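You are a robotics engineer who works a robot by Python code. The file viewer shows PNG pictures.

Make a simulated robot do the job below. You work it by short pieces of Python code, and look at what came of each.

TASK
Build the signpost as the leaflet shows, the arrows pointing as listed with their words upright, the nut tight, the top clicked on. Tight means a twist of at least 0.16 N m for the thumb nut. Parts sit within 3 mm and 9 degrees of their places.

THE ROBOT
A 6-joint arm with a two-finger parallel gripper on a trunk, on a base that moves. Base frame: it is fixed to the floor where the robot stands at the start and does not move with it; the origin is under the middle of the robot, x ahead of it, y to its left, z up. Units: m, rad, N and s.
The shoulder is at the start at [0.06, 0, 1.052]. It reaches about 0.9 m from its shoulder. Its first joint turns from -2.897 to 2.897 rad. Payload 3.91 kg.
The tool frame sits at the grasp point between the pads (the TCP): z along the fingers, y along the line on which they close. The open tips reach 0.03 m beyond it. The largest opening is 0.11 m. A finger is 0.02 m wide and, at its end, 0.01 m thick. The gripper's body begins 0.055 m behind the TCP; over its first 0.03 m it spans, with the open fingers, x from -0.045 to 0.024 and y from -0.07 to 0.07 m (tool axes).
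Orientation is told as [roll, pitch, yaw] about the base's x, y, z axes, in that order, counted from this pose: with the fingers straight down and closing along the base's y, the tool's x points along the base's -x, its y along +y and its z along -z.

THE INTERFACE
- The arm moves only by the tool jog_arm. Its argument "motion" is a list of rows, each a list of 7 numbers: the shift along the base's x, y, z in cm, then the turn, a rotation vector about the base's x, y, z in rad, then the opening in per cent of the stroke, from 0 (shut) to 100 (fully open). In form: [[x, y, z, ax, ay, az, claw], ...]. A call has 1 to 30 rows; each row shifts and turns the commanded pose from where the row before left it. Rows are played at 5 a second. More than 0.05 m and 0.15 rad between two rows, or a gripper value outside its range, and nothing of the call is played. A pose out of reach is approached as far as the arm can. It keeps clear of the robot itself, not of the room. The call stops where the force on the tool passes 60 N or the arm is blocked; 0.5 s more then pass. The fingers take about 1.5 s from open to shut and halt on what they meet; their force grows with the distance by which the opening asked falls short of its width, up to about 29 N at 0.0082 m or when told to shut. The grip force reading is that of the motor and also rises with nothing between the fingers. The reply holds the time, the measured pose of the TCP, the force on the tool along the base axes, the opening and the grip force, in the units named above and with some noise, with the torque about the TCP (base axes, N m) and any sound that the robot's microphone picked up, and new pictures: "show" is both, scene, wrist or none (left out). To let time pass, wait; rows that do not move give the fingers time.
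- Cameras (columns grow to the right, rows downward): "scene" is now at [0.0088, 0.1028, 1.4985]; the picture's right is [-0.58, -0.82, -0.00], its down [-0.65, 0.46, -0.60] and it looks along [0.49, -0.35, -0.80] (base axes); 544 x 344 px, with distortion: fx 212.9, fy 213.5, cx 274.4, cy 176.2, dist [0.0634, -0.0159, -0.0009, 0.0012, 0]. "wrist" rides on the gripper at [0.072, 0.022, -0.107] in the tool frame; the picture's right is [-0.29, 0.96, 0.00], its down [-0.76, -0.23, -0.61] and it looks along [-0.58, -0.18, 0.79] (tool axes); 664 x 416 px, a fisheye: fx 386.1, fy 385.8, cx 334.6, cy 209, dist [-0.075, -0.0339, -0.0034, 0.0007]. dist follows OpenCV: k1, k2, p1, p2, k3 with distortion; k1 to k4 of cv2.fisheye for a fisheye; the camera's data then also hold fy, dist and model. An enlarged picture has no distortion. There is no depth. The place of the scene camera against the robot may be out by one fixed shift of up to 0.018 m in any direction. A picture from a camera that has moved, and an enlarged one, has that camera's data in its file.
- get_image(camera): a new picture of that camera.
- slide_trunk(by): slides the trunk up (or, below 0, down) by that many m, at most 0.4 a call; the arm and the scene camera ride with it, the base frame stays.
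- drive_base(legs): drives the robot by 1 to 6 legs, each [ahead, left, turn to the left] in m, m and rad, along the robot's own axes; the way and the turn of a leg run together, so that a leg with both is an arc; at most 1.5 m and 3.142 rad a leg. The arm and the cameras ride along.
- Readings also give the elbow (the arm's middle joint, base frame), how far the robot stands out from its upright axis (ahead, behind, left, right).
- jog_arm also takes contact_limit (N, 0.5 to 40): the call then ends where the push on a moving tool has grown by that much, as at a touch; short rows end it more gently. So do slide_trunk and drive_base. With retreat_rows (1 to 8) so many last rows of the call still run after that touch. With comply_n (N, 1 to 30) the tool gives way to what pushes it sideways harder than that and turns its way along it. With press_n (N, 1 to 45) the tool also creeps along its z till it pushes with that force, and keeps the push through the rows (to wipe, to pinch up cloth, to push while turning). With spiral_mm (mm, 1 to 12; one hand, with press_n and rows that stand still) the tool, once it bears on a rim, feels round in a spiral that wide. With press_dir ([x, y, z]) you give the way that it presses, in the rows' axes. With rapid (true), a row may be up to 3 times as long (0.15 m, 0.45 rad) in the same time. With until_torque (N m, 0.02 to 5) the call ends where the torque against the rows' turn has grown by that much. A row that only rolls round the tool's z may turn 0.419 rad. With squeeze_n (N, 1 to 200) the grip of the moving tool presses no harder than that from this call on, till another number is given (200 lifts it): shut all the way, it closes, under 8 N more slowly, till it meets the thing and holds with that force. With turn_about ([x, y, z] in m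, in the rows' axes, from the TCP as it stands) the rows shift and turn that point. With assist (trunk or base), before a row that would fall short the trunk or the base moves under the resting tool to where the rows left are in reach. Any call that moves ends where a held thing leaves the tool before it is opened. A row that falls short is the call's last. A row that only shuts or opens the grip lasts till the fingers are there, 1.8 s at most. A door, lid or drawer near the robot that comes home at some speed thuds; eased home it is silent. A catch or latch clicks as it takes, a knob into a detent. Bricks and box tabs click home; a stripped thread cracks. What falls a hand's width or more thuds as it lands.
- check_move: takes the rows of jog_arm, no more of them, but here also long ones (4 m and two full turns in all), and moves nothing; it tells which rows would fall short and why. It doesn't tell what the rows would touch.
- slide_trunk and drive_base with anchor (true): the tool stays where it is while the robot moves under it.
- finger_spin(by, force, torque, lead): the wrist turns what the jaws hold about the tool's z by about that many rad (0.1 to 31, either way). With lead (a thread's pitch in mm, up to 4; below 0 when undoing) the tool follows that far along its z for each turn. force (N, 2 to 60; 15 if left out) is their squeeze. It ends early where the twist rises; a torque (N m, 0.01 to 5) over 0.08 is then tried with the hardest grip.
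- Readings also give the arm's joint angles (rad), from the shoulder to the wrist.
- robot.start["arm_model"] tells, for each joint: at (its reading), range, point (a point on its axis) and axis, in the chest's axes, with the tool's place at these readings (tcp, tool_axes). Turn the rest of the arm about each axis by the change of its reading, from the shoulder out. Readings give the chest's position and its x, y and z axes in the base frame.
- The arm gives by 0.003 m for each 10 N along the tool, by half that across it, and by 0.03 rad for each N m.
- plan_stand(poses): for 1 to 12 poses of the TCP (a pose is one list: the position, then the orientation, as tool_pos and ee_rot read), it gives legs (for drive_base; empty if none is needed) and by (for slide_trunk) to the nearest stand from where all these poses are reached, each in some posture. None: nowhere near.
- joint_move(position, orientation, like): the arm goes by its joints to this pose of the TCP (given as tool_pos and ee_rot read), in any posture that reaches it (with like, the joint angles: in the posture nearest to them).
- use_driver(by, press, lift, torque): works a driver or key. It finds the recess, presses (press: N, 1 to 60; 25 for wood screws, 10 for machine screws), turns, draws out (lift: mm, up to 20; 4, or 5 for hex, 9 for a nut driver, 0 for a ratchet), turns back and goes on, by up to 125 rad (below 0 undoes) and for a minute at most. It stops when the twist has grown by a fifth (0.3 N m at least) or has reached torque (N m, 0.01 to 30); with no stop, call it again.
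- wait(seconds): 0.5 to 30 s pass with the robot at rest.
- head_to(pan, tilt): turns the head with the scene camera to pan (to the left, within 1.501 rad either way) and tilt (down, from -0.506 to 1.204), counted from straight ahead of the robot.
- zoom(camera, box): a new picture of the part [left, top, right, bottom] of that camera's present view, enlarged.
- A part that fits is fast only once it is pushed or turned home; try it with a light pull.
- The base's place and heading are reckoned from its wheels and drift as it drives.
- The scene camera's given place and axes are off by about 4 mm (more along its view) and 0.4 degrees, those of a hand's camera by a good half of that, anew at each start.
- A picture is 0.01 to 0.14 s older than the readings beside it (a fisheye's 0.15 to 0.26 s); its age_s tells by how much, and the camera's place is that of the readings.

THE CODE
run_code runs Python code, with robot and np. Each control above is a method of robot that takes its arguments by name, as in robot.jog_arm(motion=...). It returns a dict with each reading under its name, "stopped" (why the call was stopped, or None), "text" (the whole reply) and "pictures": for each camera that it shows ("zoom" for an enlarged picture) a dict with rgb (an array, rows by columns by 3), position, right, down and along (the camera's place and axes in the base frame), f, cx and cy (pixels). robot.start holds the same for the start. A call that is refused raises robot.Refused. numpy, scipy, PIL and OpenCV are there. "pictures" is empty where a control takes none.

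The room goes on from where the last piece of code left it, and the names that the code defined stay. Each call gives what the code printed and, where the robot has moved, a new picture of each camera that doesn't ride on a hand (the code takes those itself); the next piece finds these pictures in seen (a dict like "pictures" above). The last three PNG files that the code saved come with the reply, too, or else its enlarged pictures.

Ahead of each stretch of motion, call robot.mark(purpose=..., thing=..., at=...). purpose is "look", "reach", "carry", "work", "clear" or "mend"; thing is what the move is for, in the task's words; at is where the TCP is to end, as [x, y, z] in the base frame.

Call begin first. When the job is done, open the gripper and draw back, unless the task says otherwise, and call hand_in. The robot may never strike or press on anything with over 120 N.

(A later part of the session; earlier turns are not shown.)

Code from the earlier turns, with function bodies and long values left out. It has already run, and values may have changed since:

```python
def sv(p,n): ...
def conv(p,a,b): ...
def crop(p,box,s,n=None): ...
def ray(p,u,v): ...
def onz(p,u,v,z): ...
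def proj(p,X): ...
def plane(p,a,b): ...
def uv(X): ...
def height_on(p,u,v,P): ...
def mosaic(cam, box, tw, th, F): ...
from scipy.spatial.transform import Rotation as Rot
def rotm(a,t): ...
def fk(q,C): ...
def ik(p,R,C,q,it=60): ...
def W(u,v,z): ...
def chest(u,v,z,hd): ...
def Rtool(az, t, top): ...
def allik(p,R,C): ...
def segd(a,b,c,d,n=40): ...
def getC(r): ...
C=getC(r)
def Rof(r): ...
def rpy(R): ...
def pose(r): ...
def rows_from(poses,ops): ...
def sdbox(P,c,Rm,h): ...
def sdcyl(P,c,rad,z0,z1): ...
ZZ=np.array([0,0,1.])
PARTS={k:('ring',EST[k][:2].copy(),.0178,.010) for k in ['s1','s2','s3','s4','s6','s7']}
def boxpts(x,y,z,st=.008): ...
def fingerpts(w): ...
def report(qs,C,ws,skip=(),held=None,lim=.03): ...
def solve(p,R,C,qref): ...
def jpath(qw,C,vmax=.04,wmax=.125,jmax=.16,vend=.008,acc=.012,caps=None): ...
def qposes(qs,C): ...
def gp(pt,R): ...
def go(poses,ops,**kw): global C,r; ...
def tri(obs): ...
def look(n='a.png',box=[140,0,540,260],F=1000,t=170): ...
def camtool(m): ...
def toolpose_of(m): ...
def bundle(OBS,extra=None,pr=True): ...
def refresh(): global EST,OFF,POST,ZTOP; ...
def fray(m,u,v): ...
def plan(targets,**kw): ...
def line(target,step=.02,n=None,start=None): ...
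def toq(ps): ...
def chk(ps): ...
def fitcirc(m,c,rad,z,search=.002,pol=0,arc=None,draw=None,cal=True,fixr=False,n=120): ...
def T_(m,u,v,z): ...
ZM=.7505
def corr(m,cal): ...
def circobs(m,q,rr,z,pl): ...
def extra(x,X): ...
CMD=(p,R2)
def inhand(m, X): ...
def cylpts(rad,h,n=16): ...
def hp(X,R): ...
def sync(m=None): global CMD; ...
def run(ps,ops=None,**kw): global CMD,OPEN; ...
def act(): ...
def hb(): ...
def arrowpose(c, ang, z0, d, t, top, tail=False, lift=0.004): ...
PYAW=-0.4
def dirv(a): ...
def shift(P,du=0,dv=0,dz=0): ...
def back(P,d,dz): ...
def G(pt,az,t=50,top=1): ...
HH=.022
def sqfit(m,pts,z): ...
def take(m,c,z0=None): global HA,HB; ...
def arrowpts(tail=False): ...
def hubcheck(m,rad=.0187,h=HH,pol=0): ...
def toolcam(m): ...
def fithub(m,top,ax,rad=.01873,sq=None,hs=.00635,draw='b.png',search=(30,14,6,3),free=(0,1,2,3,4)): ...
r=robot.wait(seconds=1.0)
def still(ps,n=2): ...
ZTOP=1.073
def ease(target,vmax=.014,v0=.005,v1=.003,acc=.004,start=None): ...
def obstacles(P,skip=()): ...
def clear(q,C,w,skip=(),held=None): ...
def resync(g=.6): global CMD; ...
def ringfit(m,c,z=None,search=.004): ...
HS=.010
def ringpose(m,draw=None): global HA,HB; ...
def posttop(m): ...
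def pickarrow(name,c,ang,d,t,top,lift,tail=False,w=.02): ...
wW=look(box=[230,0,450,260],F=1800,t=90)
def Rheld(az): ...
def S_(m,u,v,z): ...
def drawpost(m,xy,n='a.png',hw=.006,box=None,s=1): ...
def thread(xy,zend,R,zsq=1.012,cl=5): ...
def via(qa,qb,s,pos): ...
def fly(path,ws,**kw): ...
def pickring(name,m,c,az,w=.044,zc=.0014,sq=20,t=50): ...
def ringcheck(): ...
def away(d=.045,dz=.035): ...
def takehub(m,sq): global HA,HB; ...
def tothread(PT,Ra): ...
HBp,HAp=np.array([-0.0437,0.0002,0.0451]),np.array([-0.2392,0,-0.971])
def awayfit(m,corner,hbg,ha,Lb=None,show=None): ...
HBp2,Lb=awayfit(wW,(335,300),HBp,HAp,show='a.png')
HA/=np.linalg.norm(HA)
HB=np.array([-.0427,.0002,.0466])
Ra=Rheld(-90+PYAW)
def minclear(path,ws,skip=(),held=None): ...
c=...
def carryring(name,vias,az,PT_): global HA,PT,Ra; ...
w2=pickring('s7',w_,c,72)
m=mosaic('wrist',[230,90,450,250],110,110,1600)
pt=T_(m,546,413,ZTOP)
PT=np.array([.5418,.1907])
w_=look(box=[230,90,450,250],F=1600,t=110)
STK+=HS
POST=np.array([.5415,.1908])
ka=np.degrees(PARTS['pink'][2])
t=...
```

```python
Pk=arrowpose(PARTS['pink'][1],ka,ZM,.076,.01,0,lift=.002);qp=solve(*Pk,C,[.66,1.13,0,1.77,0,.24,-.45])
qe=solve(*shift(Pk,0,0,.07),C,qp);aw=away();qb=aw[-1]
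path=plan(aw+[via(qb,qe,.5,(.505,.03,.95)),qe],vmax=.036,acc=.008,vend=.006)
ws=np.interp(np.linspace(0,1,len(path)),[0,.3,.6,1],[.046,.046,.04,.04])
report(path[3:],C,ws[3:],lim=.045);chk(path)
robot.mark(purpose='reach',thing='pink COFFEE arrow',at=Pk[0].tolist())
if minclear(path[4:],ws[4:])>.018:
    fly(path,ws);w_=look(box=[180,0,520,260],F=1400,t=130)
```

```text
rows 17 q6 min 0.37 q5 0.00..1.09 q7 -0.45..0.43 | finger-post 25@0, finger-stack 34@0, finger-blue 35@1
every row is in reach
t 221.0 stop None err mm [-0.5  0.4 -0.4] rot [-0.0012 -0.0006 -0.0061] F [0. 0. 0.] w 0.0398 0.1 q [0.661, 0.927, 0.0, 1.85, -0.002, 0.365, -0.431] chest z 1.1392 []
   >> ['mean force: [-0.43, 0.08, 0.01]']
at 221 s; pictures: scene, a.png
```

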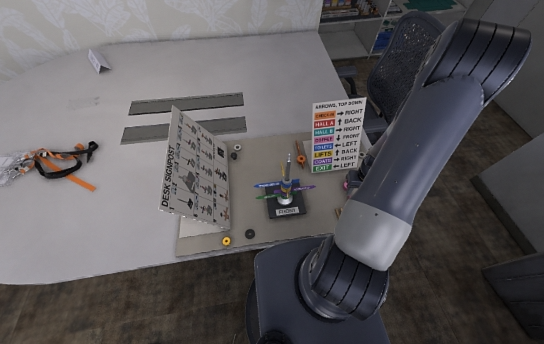

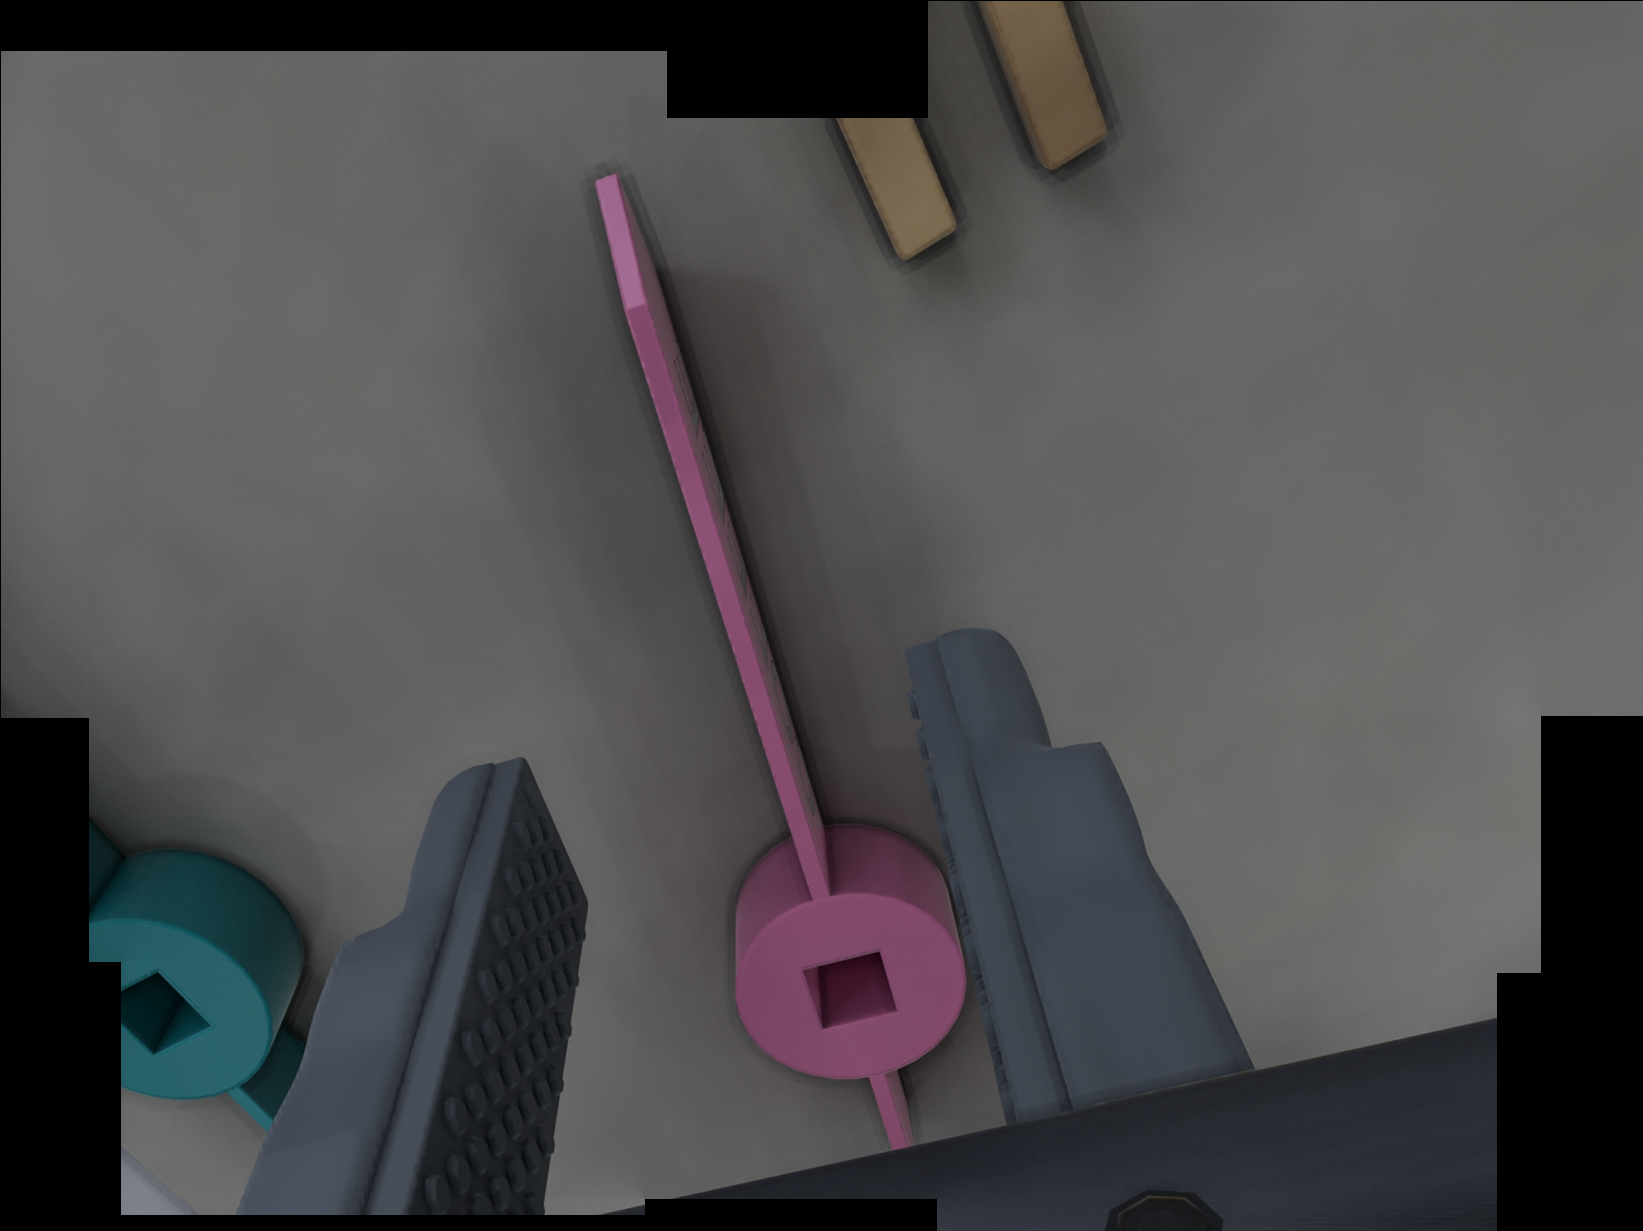

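```python
cg,sd=sqfit(w_,[(803,970),(880,951),(897,1010),(822,1028)],ZM+HH);c2=fitcirc(w_,cg,.0187,ZM+HH);print(cg,sd,c2)
h=w_['position'][2]-ZM-HH;dz=h*(1-.01873/c2[1]);print('dz',dz)
cg=fitcirc(w_,cg,.0187,ZM+HH+dz)[0];b=T_(w_,636,305,ZM+HH+dz);Lb=np.linalg.norm(b[:2]-cg);ka=np.degrees(np.arctan2(*(b[:2]-cg)[[1,0]]));print(cg,b,Lb,ka)
def oncorner(m,px,hb_,ha):
    tc=toolcam(m);d=ray(tc,*px);t=((hb_+ha*HH-tc['position'])@ha)/(d@ha);return tc['position']+t*d
print('purple Lb',np.linalg.norm(oncorner(wW,(335,300),HBp,HAp)-HBp-HAp*HH))
cpk=cg
if pickarrow('pink',cpk,ka,.076,.01,0,.003):
    wk=look(box=[230,0,450,260],F=1800,t=90);take(wk,cpk)
```

```text
[ 0.5616936  -0.08614061] [0.0125 0.0128 0.0124 0.0128] (array([ 0.56167796, -0.08618912]), np.float64(0.01887376689790429), np.float64(0.925))
dz 0.0014221474697619088
[ 0.56068215 -0.085796  ] [ 0.45780054 -0.06171022  0.77392215] 0.1056633823720122 166.8236921448291
purple Lb 0.10611175983216144
rows 9 q6 min 0.24 q5 -0.00..0.00 q7 -0.43..-0.43 | 
t 224.7 stop None err mm [-1.5  0.2 -0.6] rot [-0.0012 -0.0006  0.0037] F [-0.1 -0.1 -0.4] w 0.0207 0.0 q [0.661, 1.129, 0.0, 1.778, 0.007, 0.23, -0.44] chest z 1.141 []
t 225.9 stop None err mm [-2.4 -0.5 -0. ] rot [-0.0009  0.0004  0.0037] F [-1.3 -0.4  1.5] w 0.0018 29.0 q [0.661, 1.127, 0.0, 1.778, 0.005, 0.232, -0.438] chest z 1.141 []
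   >> ['mean force: [-0.18, 0.66, 0.94]']
in hand [-0.0652 -0.0003  0.0342] [-7.e-04  9.e-04 -1.e+00]
at 226 s; pictures: scene, a.png
```

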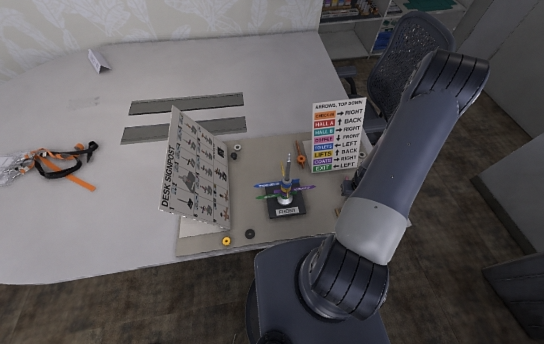

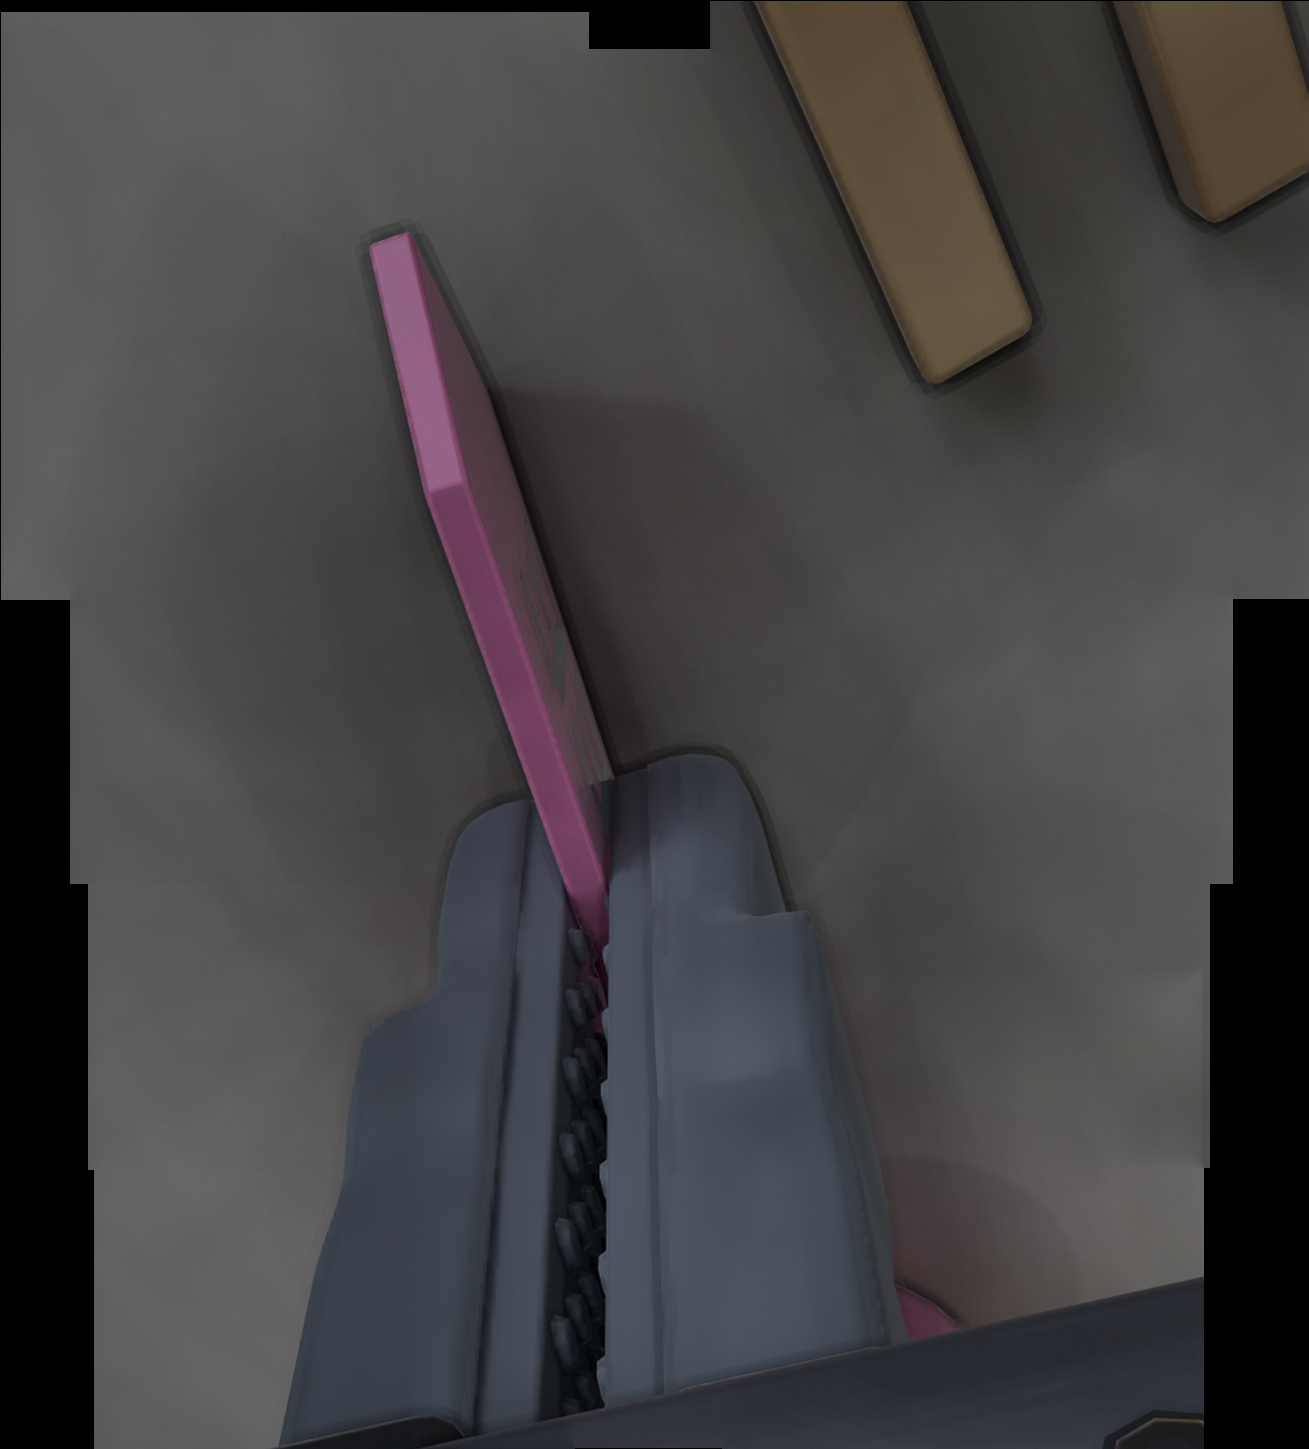

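```python
HA=np.array([HA[0],0,HA[2]]);HA/=np.linalg.norm(HA)
cn=oncorner(wk,(446,487),HB,HA);print(cn,cn[0]-.106)
HB=np.array([(cn[0]-.106)*.75+HB[0]*.25,.0002,HB[2]]);print(HB)
def Rheld(az,top=None):
    top=(HA[0]>0.05) if top is None else top
    t=np.degrees(np.arctan2(HA[0] if top else -HA[0],-HA[2]));R=Rtool(az,t,top);a=R@HA;return Rot.from_rotvec(np.cross(a,ZZ)).as_matrix()@R
Ra=Rheld(PYAW);PT=np.array([.5415,.1902])
path=plan([shift(CMD,0,0,.05),hp((.555,-.05,.94),Rheld(-11)),hp((.548,.08,1.09),Rheld(-5)),hp((*(PT+[0,-.02]),ZTOP+.028),Rheld(-1)),hp((*PT,ZTOP+.01),Ra)],vmax=.036,acc=.008,vend=.005)
report(path,C,.002,held=arrowpts());chk(path)
robot.mark(purpose='carry',thing='pink COFFEE arrow onto the post, pointing to the front',at=hp((*PT,STK),Ra)[0].tolist())
fly(path,0.0);hb()
w_=look(box=[230,0,450,260],F=1800,t=90);drawpost(w_,PT,'a.png')
s_=mosaic('scene',[268,130,315,175],40,26,3500);sv(s_,'b.png')
```

```text
[0.03991473 0.00040227 0.01210017] -0.06608527016802647
[-0.06586616  0.0002      0.03417221]
rows 18 q6 min 0.24 q5 0.00..0.00 q7 -0.43..0.14 | held-mat -1@0, finger-mat 3@0, held-post 10@18
every row is in reach
t 227.9 stop stopped in row 8: the held thing left the tool; the commanded pose is now the measured one err mm [  11.  -235.9 -167.2] rot [ 0.0008 -0.0024 -0.1943] F [-0.4 -0.   0.3] w 0.0 22.6 q [0.62, 0.616, 0.0, 1.95, 0.003, 0.574, -0.421] chest z 1.141 []
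   >> ['stopped in row 8: the held thing left the tool; the commanded pose is now the measured one']
held bottom [ 0.5525 -0.0594  0.9169] tilt [ 0.0003 -0.0012] cmd [ 0.5544 -0.0575  0.916 ]
at 228 s; pictures: scene, a.png, b.png
```

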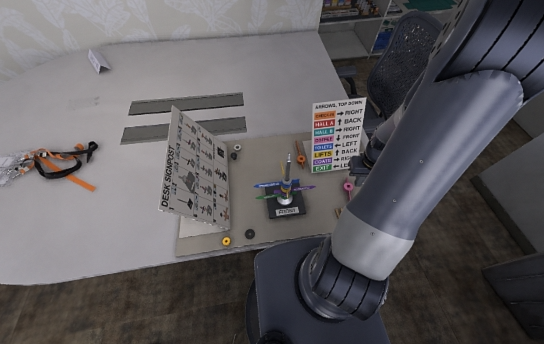

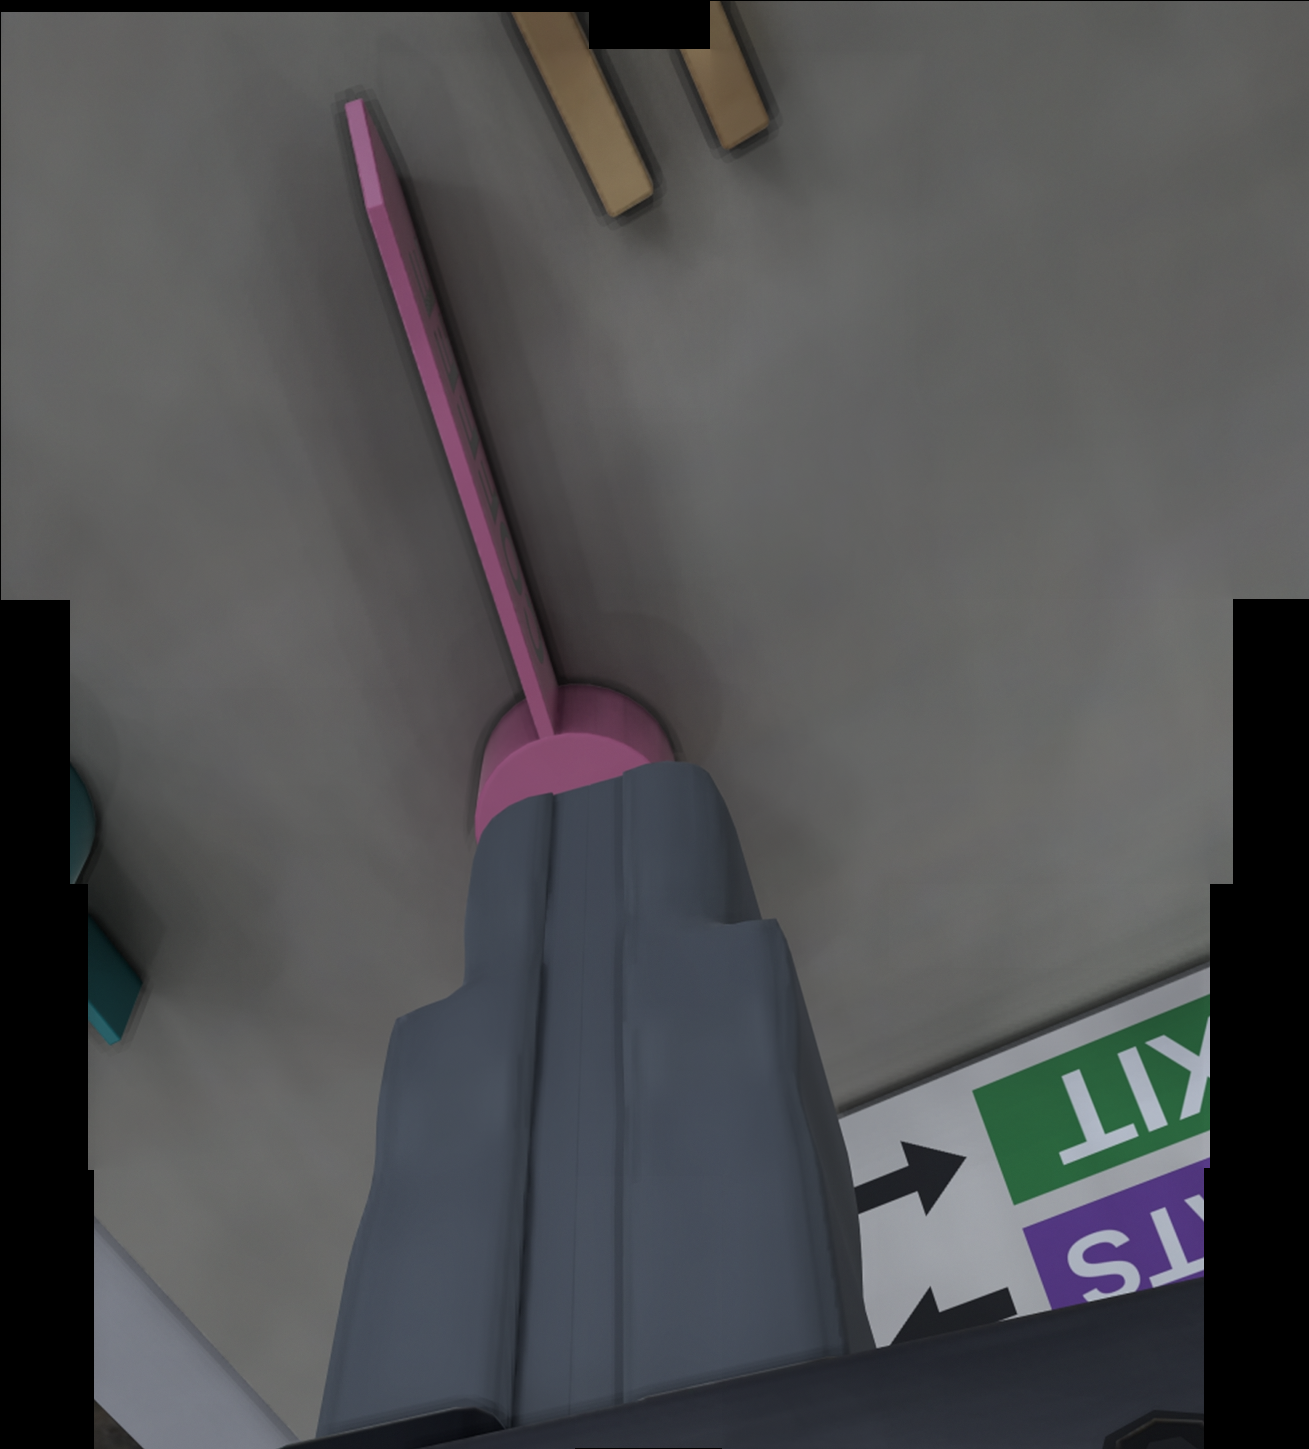

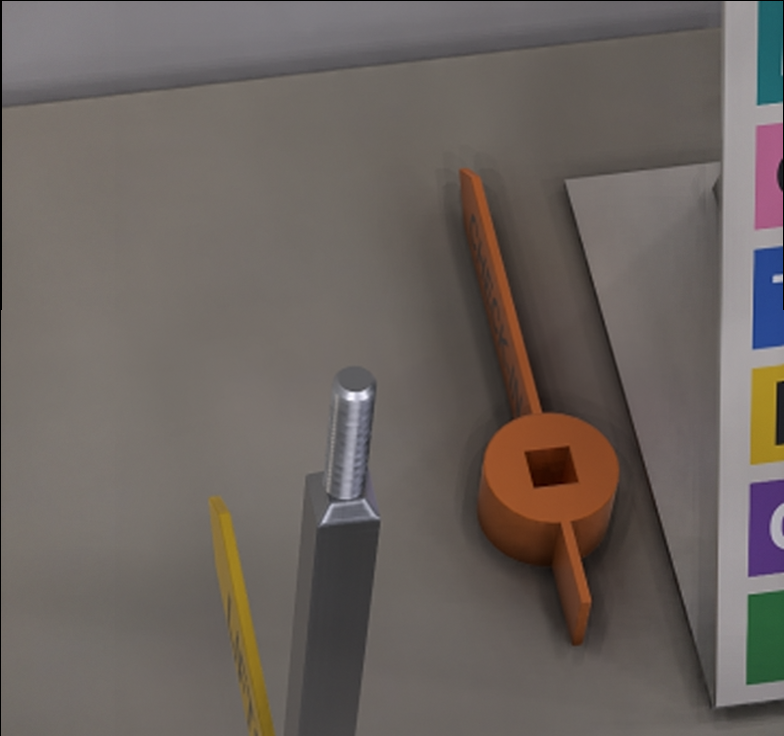

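```python
b=T_(w_,376,204,ZM+HH+.001);a=T_(w_,546,737,ZM+HH+.001);d=(b-a)[:2];d/=np.linalg.norm(d);cpk=b[:2]-d*.106;ka=np.degrees(np.arctan2(d[1],d[0]));print(cpk,ka)
PARTS['pink']=('arrow',cpk.copy(),np.radians(ka),None)
for dzc in (-.10,-.14):
  C2=C.copy();C2[2,3]+=dzc
  for t,d in [(14,.054),(18,.049)]:
    P=arrowpose(cpk,ka,ZM,d,t,0,lift=.002);q=solve(*P,C2,[.6,1.,0,1.8,.5,.3,-.9]);print(dzc,t,q.round(2));report([q],C2,.02,skip=('pink','mat','robot'),lim=.04)
    for z in (STK,1.09):
        P=arrowpose(POST,180,z,d,t,0,lift=.002);q=solve(*P,C2,[-.1,.2,0,2.2,0,.5,0]);print('   ',q.round(2));report([q],C2,.02,skip=('pink','robot'),lim=.025)
```

```text
[ 0.55134004 -0.08635699] 166.82755461504647
-0.1 14 [ 0.72  0.82  0.    1.99  0.79  0.16 -1.26]
rows 0 q6 min 0.16 q5 0.79..0.79 q7 -1.26..-1.26 | 
    [-0.16  0.1   0.    2.2  -0.07  0.6   0.21]
rows 0 q6 min 0.60 q5 -0.07..-0.07 q7 0.21..0.21 | body-post 13@0, finger-stack 18@0, finger-blue 23@0
    [-0.16 -0.18  0.    1.87 -0.04  1.2   0.17]
rows 0 q6 min 1.20 q5 -0.04..-0.04 q7 0.17..0.17 | 
-0.1 18 [ 0.74  0.83  0.    2.01  1.43  0.15 -1.92]
rows 0 q6 min 0.15 q5 1.43..1.43 q7 -1.92..-1.92 | 
    [-0.17  0.08  0.    2.24 -0.11  0.51  0.25]
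rows 0 q6 min 0.51 q5 -0.11..-0.11 q7 0.25..0.25 | body-post 15@0, finger-stack 15@0, finger-blue 21@0, finger-post 23@0
    [-0.17 -0.21  0.    1.9  -0.06  1.13  0.18]
rows 0 q6 min 1.13 q5 -0.06..-0.06 q7 0.18..0.18 | 
-0.14 14 [ 0.72  0.7   0.    2.    0.48  0.25 -0.94]
rows 0 q6 min 0.25 q5 0.48..0.48 q7 -0.94..-0.94 | 
    [-0.16 -0.    0.    2.14 -0.06  0.76  0.2 ]
rows 0 q6 min 0.76 q5 -0.06..-0.06 q7 0.20..0.20 | body-post 13@0, finger-stack 18@0, finger-blue 23@0
    [-0.16 -0.19  0.    1.76 -0.04  1.33  0.16]
rows 0 q6 min 1.33 q5 -0.04..-0.04 q7 0.16..0.16 | 
-0.14 18 [ 0.74  0.7   0.    2.03  0.85  0.2  -1.33]
rows 0 q6 min 0.20 q5 0.85..0.85 q7 -1.33..-1.33 | 
    [-0.17 -0.03  0.    2.17 -0.08  0.68  0.22]
rows 0 q6 min 0.68 q5 -0.08..-0.08 q7 0.22..0.22 | body-post 15@0, finger-stack 15@0, finger-blue 21@0, finger-post 23@0
    [-0.17 -0.22  0.    1.8  -0.05  1.26  0.18]
rows 0 q6 min 1.26 q5 -0.05..-0.05 q7 0.18..0.18 |
at 228 s; pictures: none, as the robot has not moved
```

```python
Pk=arrowpose(cpk,ka,ZM,.051,16.5,0,lift=.003)
robot.mark(purpose='mend',thing='pink COFFEE arrow, gripped anew nearer its hub',at=Pk[0].tolist())
sync()
path=plan([shift(Pk,0,0,.055+.14)],vmax=.03,acc=.008,vend=.006);report(path,C,.04)
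run(path,.04)
r=robot.slide_trunk(by=-.14);C=getC(r);print(r['text']);r=robot.wait(seconds=.5);C=getC(r)
CMD=shift(CMD,0,0,-.14);resync(.8)
w_=look(box=[180,0,520,260],F=1400,t=130)
```

```text
rows 6 q6 min 0.37 q5 0.00..0.39 q7 -0.85..-0.42 | 
t 230.1 stop None err mm [-1.6  0.2 -0.4] rot [-0.0016 -0.0027  0.0023] F [0.1 1.4 0.4] w 0.0399 0.1 q [0.733, 0.522, 0.0, 2.021, 0.394, 0.367, -0.855] chest z 1.141 []
clock: 232.4
tool_pos: [0.2758, -0.4246, 0.841]
ee_rot: [-0.002, -0.291, -1.075]
ft_force: [-0.1, 0.4, 0.3]
moment: [0.04, 0.02, 0.0]
grip_width: 0.0399
finger_force: 0.0
joint angles: [0.735, 0.52, 0.0, 2.021, 0.393, 0.368, -0.855]
elbow: [0.2487, -0.2076, 1.3291]
trunk travel left (down, up): [-0.44, 0.15]
robot x, y, heading: [0.2092, -0.0039, -0.847]
stands out: [0.384, 0.296, 0.296, 0.296]
chest position: [0.2105, -0.0081, 1.0002]
chest axes: [[0.6628, -0.7488, -0.0004], [0.7488, 0.6628, 0.0001], [0.0001, -0.0003, 1.0]]
head pan, tilt: [-0.15, 1.028]
at 233 s; pictures: scene, a.png
```

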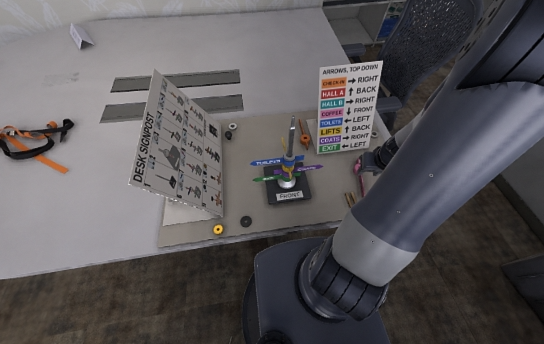

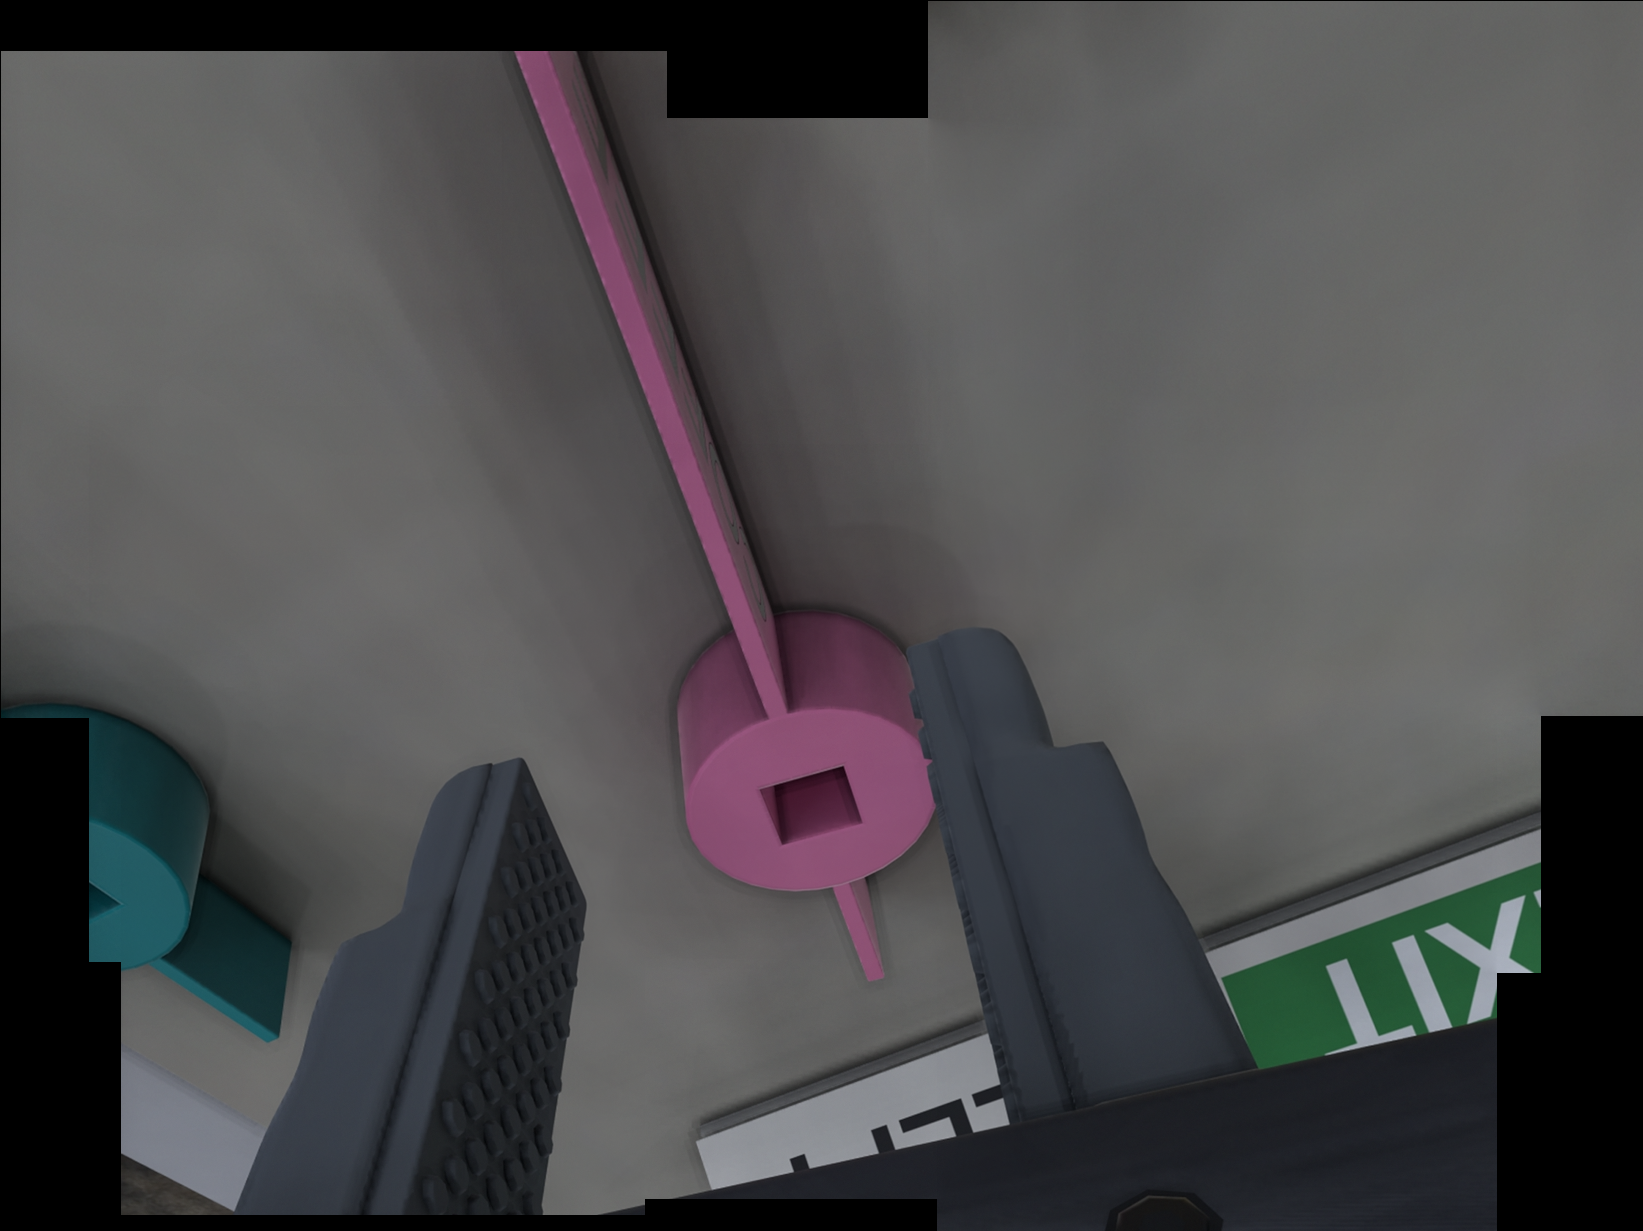

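```python
def arrowmeas(m,sq,pa_,pb_):
    cg,sd=sqfit(m,sq,ZM+HH);c2=fitcirc(m,cg,.0187,ZM+HH);dz=(m['position'][2]-ZM-HH)*(1-.01873/c2[1]);dz=float(np.clip(dz,-.002,.003))
    cg=sqfit(m,sq,ZM+HH+dz)[0];d=T_(m,*pb_,ZM+HH+dz)-T_(m,*pa_,ZM+HH+dz);an=np.degrees(np.arctan2(d[1],d[0]));print(cg,an,'dz',dz,sd);return cg,an,dz
cpk,ka,dz=arrowmeas(w_,[(759,789),(844,766),(862,823),(782,844)],(876,979),(531,52))
if pickarrow('pink',cpk,ka,.051,16.5,0,.0022+max(dz,0)*.5):
    wk=look('b.png',box=[230,0,450,260],F=1800,t=90);take(wk,cpk,ZM+dz*.5)
    run(still(ease(shift(CMD,0,0,.04),vmax=.012,v0=.002,v1=.008,acc=.002)),0.0)
    w_=look(box=[230,0,450,260],F=1800,t=90)
```

```text
[ 0.55449425 -0.08295377] 167.7413022813126 dz 0.0012502645527756977 [0.0126 0.0128 0.0126 0.0126]
rows 8 q6 min 0.23 q5 0.39..0.67 q7 -1.15..-0.85 | 
t 235.8 stop None err mm [-2.5  0.4 -1.6] rot [ 0.0005 -0.0022 -0.0091] F [ 0.8  0.2 -0.9] w 0.02 0.1 q [0.723, 0.693, 0.0, 2.019, 0.681, 0.22, -1.152] chest z 1.0002 []
t 236.9 stop None err mm [-3.1  0.4 -1.9] rot [-0.0014 -0.0018 -0.0096] F [-0.1  0.2  0.7] w 0.0016 29.1 q [0.724, 0.693, 0.0, 2.021, 0.686, 0.218, -1.157] chest z 1.0002 []
   >> ['mean force: [-0.13, -0.13, 0.28]']
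in hand [-0.0391  0.0016  0.0468] [-0.2854 -0.0012 -0.9584]
t 238.6 stop None err mm [ 0.1  1.3 -0. ] rot [ 0.0005 -0.0022 -0.0071] F [ 0.1 -0.5 -0.5] w 0.0016 29.1 q [0.721, 0.564, 0.0, 2.021, 0.435, 0.328, -0.895] chest z 1.0002 []
   >> ['mean force: [-0.08, 0.24, -0.27]']
at 239 s; pictures: scene, b.png, a.png
```

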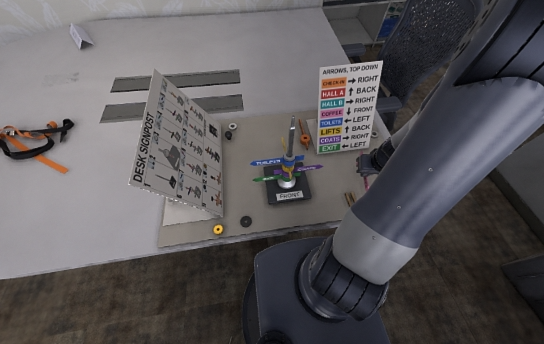

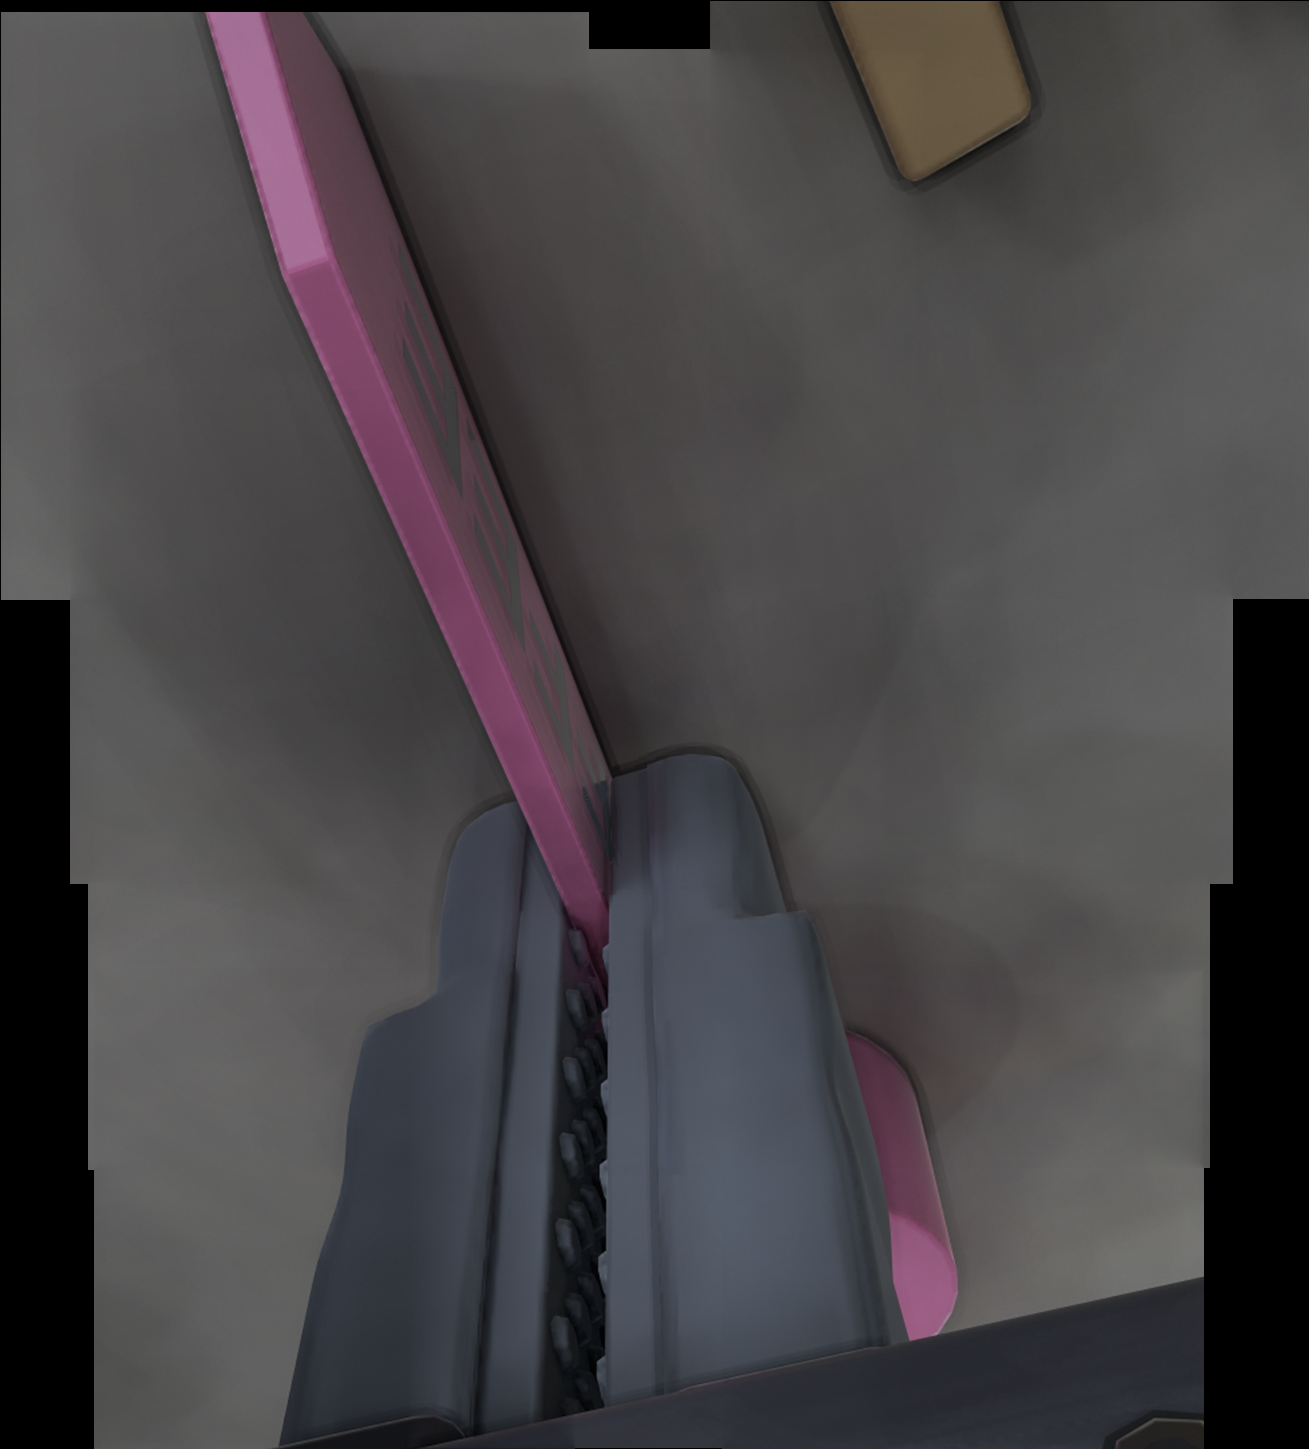

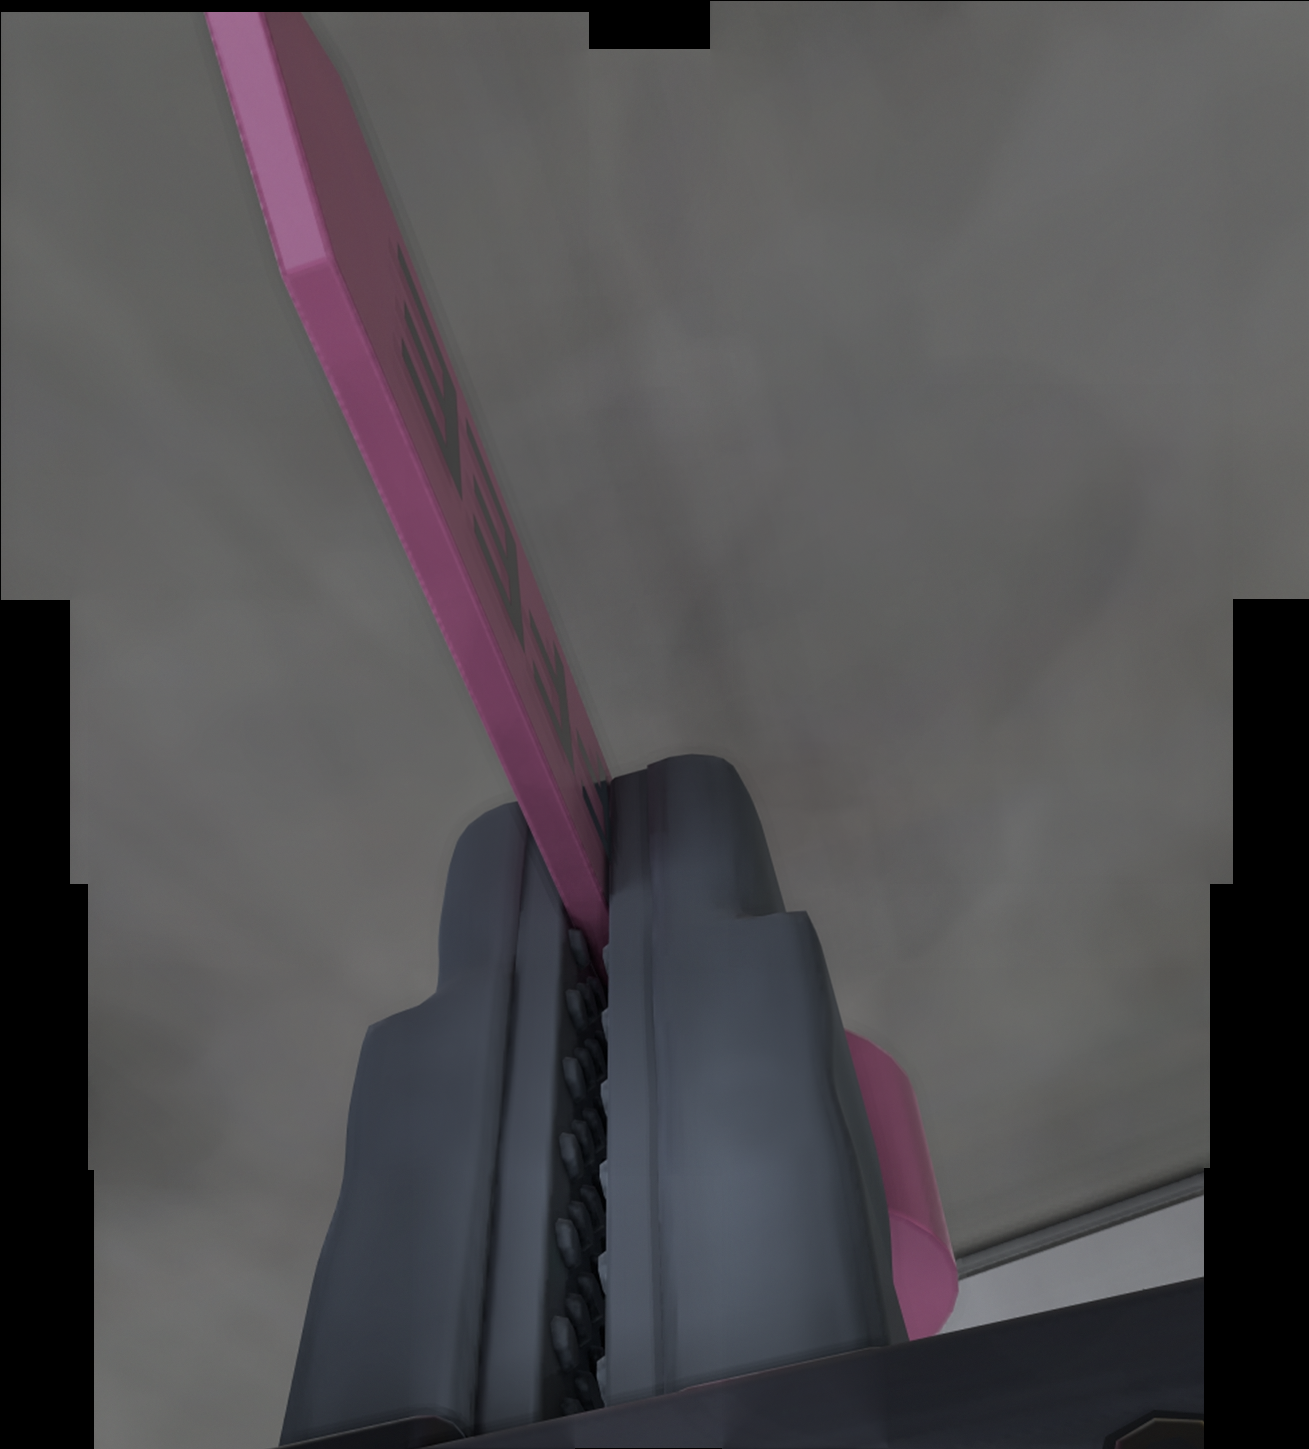

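```python
HA=np.array([HA[0],0,HA[2]]);HA/=np.linalg.norm(HA);HB[1]=.0002
e1=np.cross([0,1,0],HA);e1*=np.sign(e1[0])
cn=oncorner(wk,(307,266),HB,HA);h1=cn-e1*.106-HA*HH;print('by corner',h1,'by pre-grasp',HB)
h2,_=awayfit(wk,(307,266),HB,HA,Lb=.1079);print('by fit (rel. purple)',h2+(HBp-HBp2))
HB=(h1+h2+(HBp-HBp2))/2;HB[1]=.0002;print(HB)
Ra=Rheld(PYAW);PT=np.array([.5415,.1903])
path=plan([hp((.552,-.055,.94),Rheld(-11)),hp((.548,.08,1.09),Rheld(-5)),hp((*(PT+[0,-.02]),ZTOP+.028),Rheld(-1)),hp((*PT,ZTOP+.01),Ra)],vmax=.03,acc=.005,vend=.005)
report(path,C,.002,held=arrowpts());chk(path)
robot.mark(purpose='carry',thing='pink COFFEE arrow onto the post, pointing to the front',at=hp((*PT,STK),Ra)[0].tolist())
fly(path,0.0);hb()
w_=look(box=[230,0,450,260],F=1800,t=90);drawpost(w_,PT,'a.png')
s_=mosaic('scene',[268,90,325,145],40,26,3000);sv(s_,'b.png')
```

```text
by corner [-0.03893508  0.00035006  0.04676825] by pre-grasp [-0.0390699   0.0002      0.04680841]
along,up,Lb [-0.0024 -0.0014  0.1079] corner res [ 3.7 -0.1] HB [-0.041   0.0002  0.0488]
by fit (rel. purple) [-0.03902866  0.0002      0.04660634]
[-0.03898187  0.0002      0.04668729]
rows 20 q6 min 0.33 q5 -0.05..0.44 q7 -0.91..0.18 | held-post 10@20, finger-post 30@20
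every row is in reach
t 243.7 stop None err mm [-0.9 -1.4 -1. ] rot [ 0.0029  0.0015 -0.0085] F [-0.7 -0.  -0.2] w 0.0016 29.1 q [-0.154, -0.213, 0.0, 1.805, -0.045, 1.265, 0.178] chest z 0.9996 []
   >> ['mean force: [-0.25, -0.09, -0.26]']
held bottom [0.5416 0.1884 1.0825] tilt [ 0.0021 -0.0046] cmd [0.5415 0.1903 1.083 ]
at 244 s; pictures: scene, a.png, b.png
```

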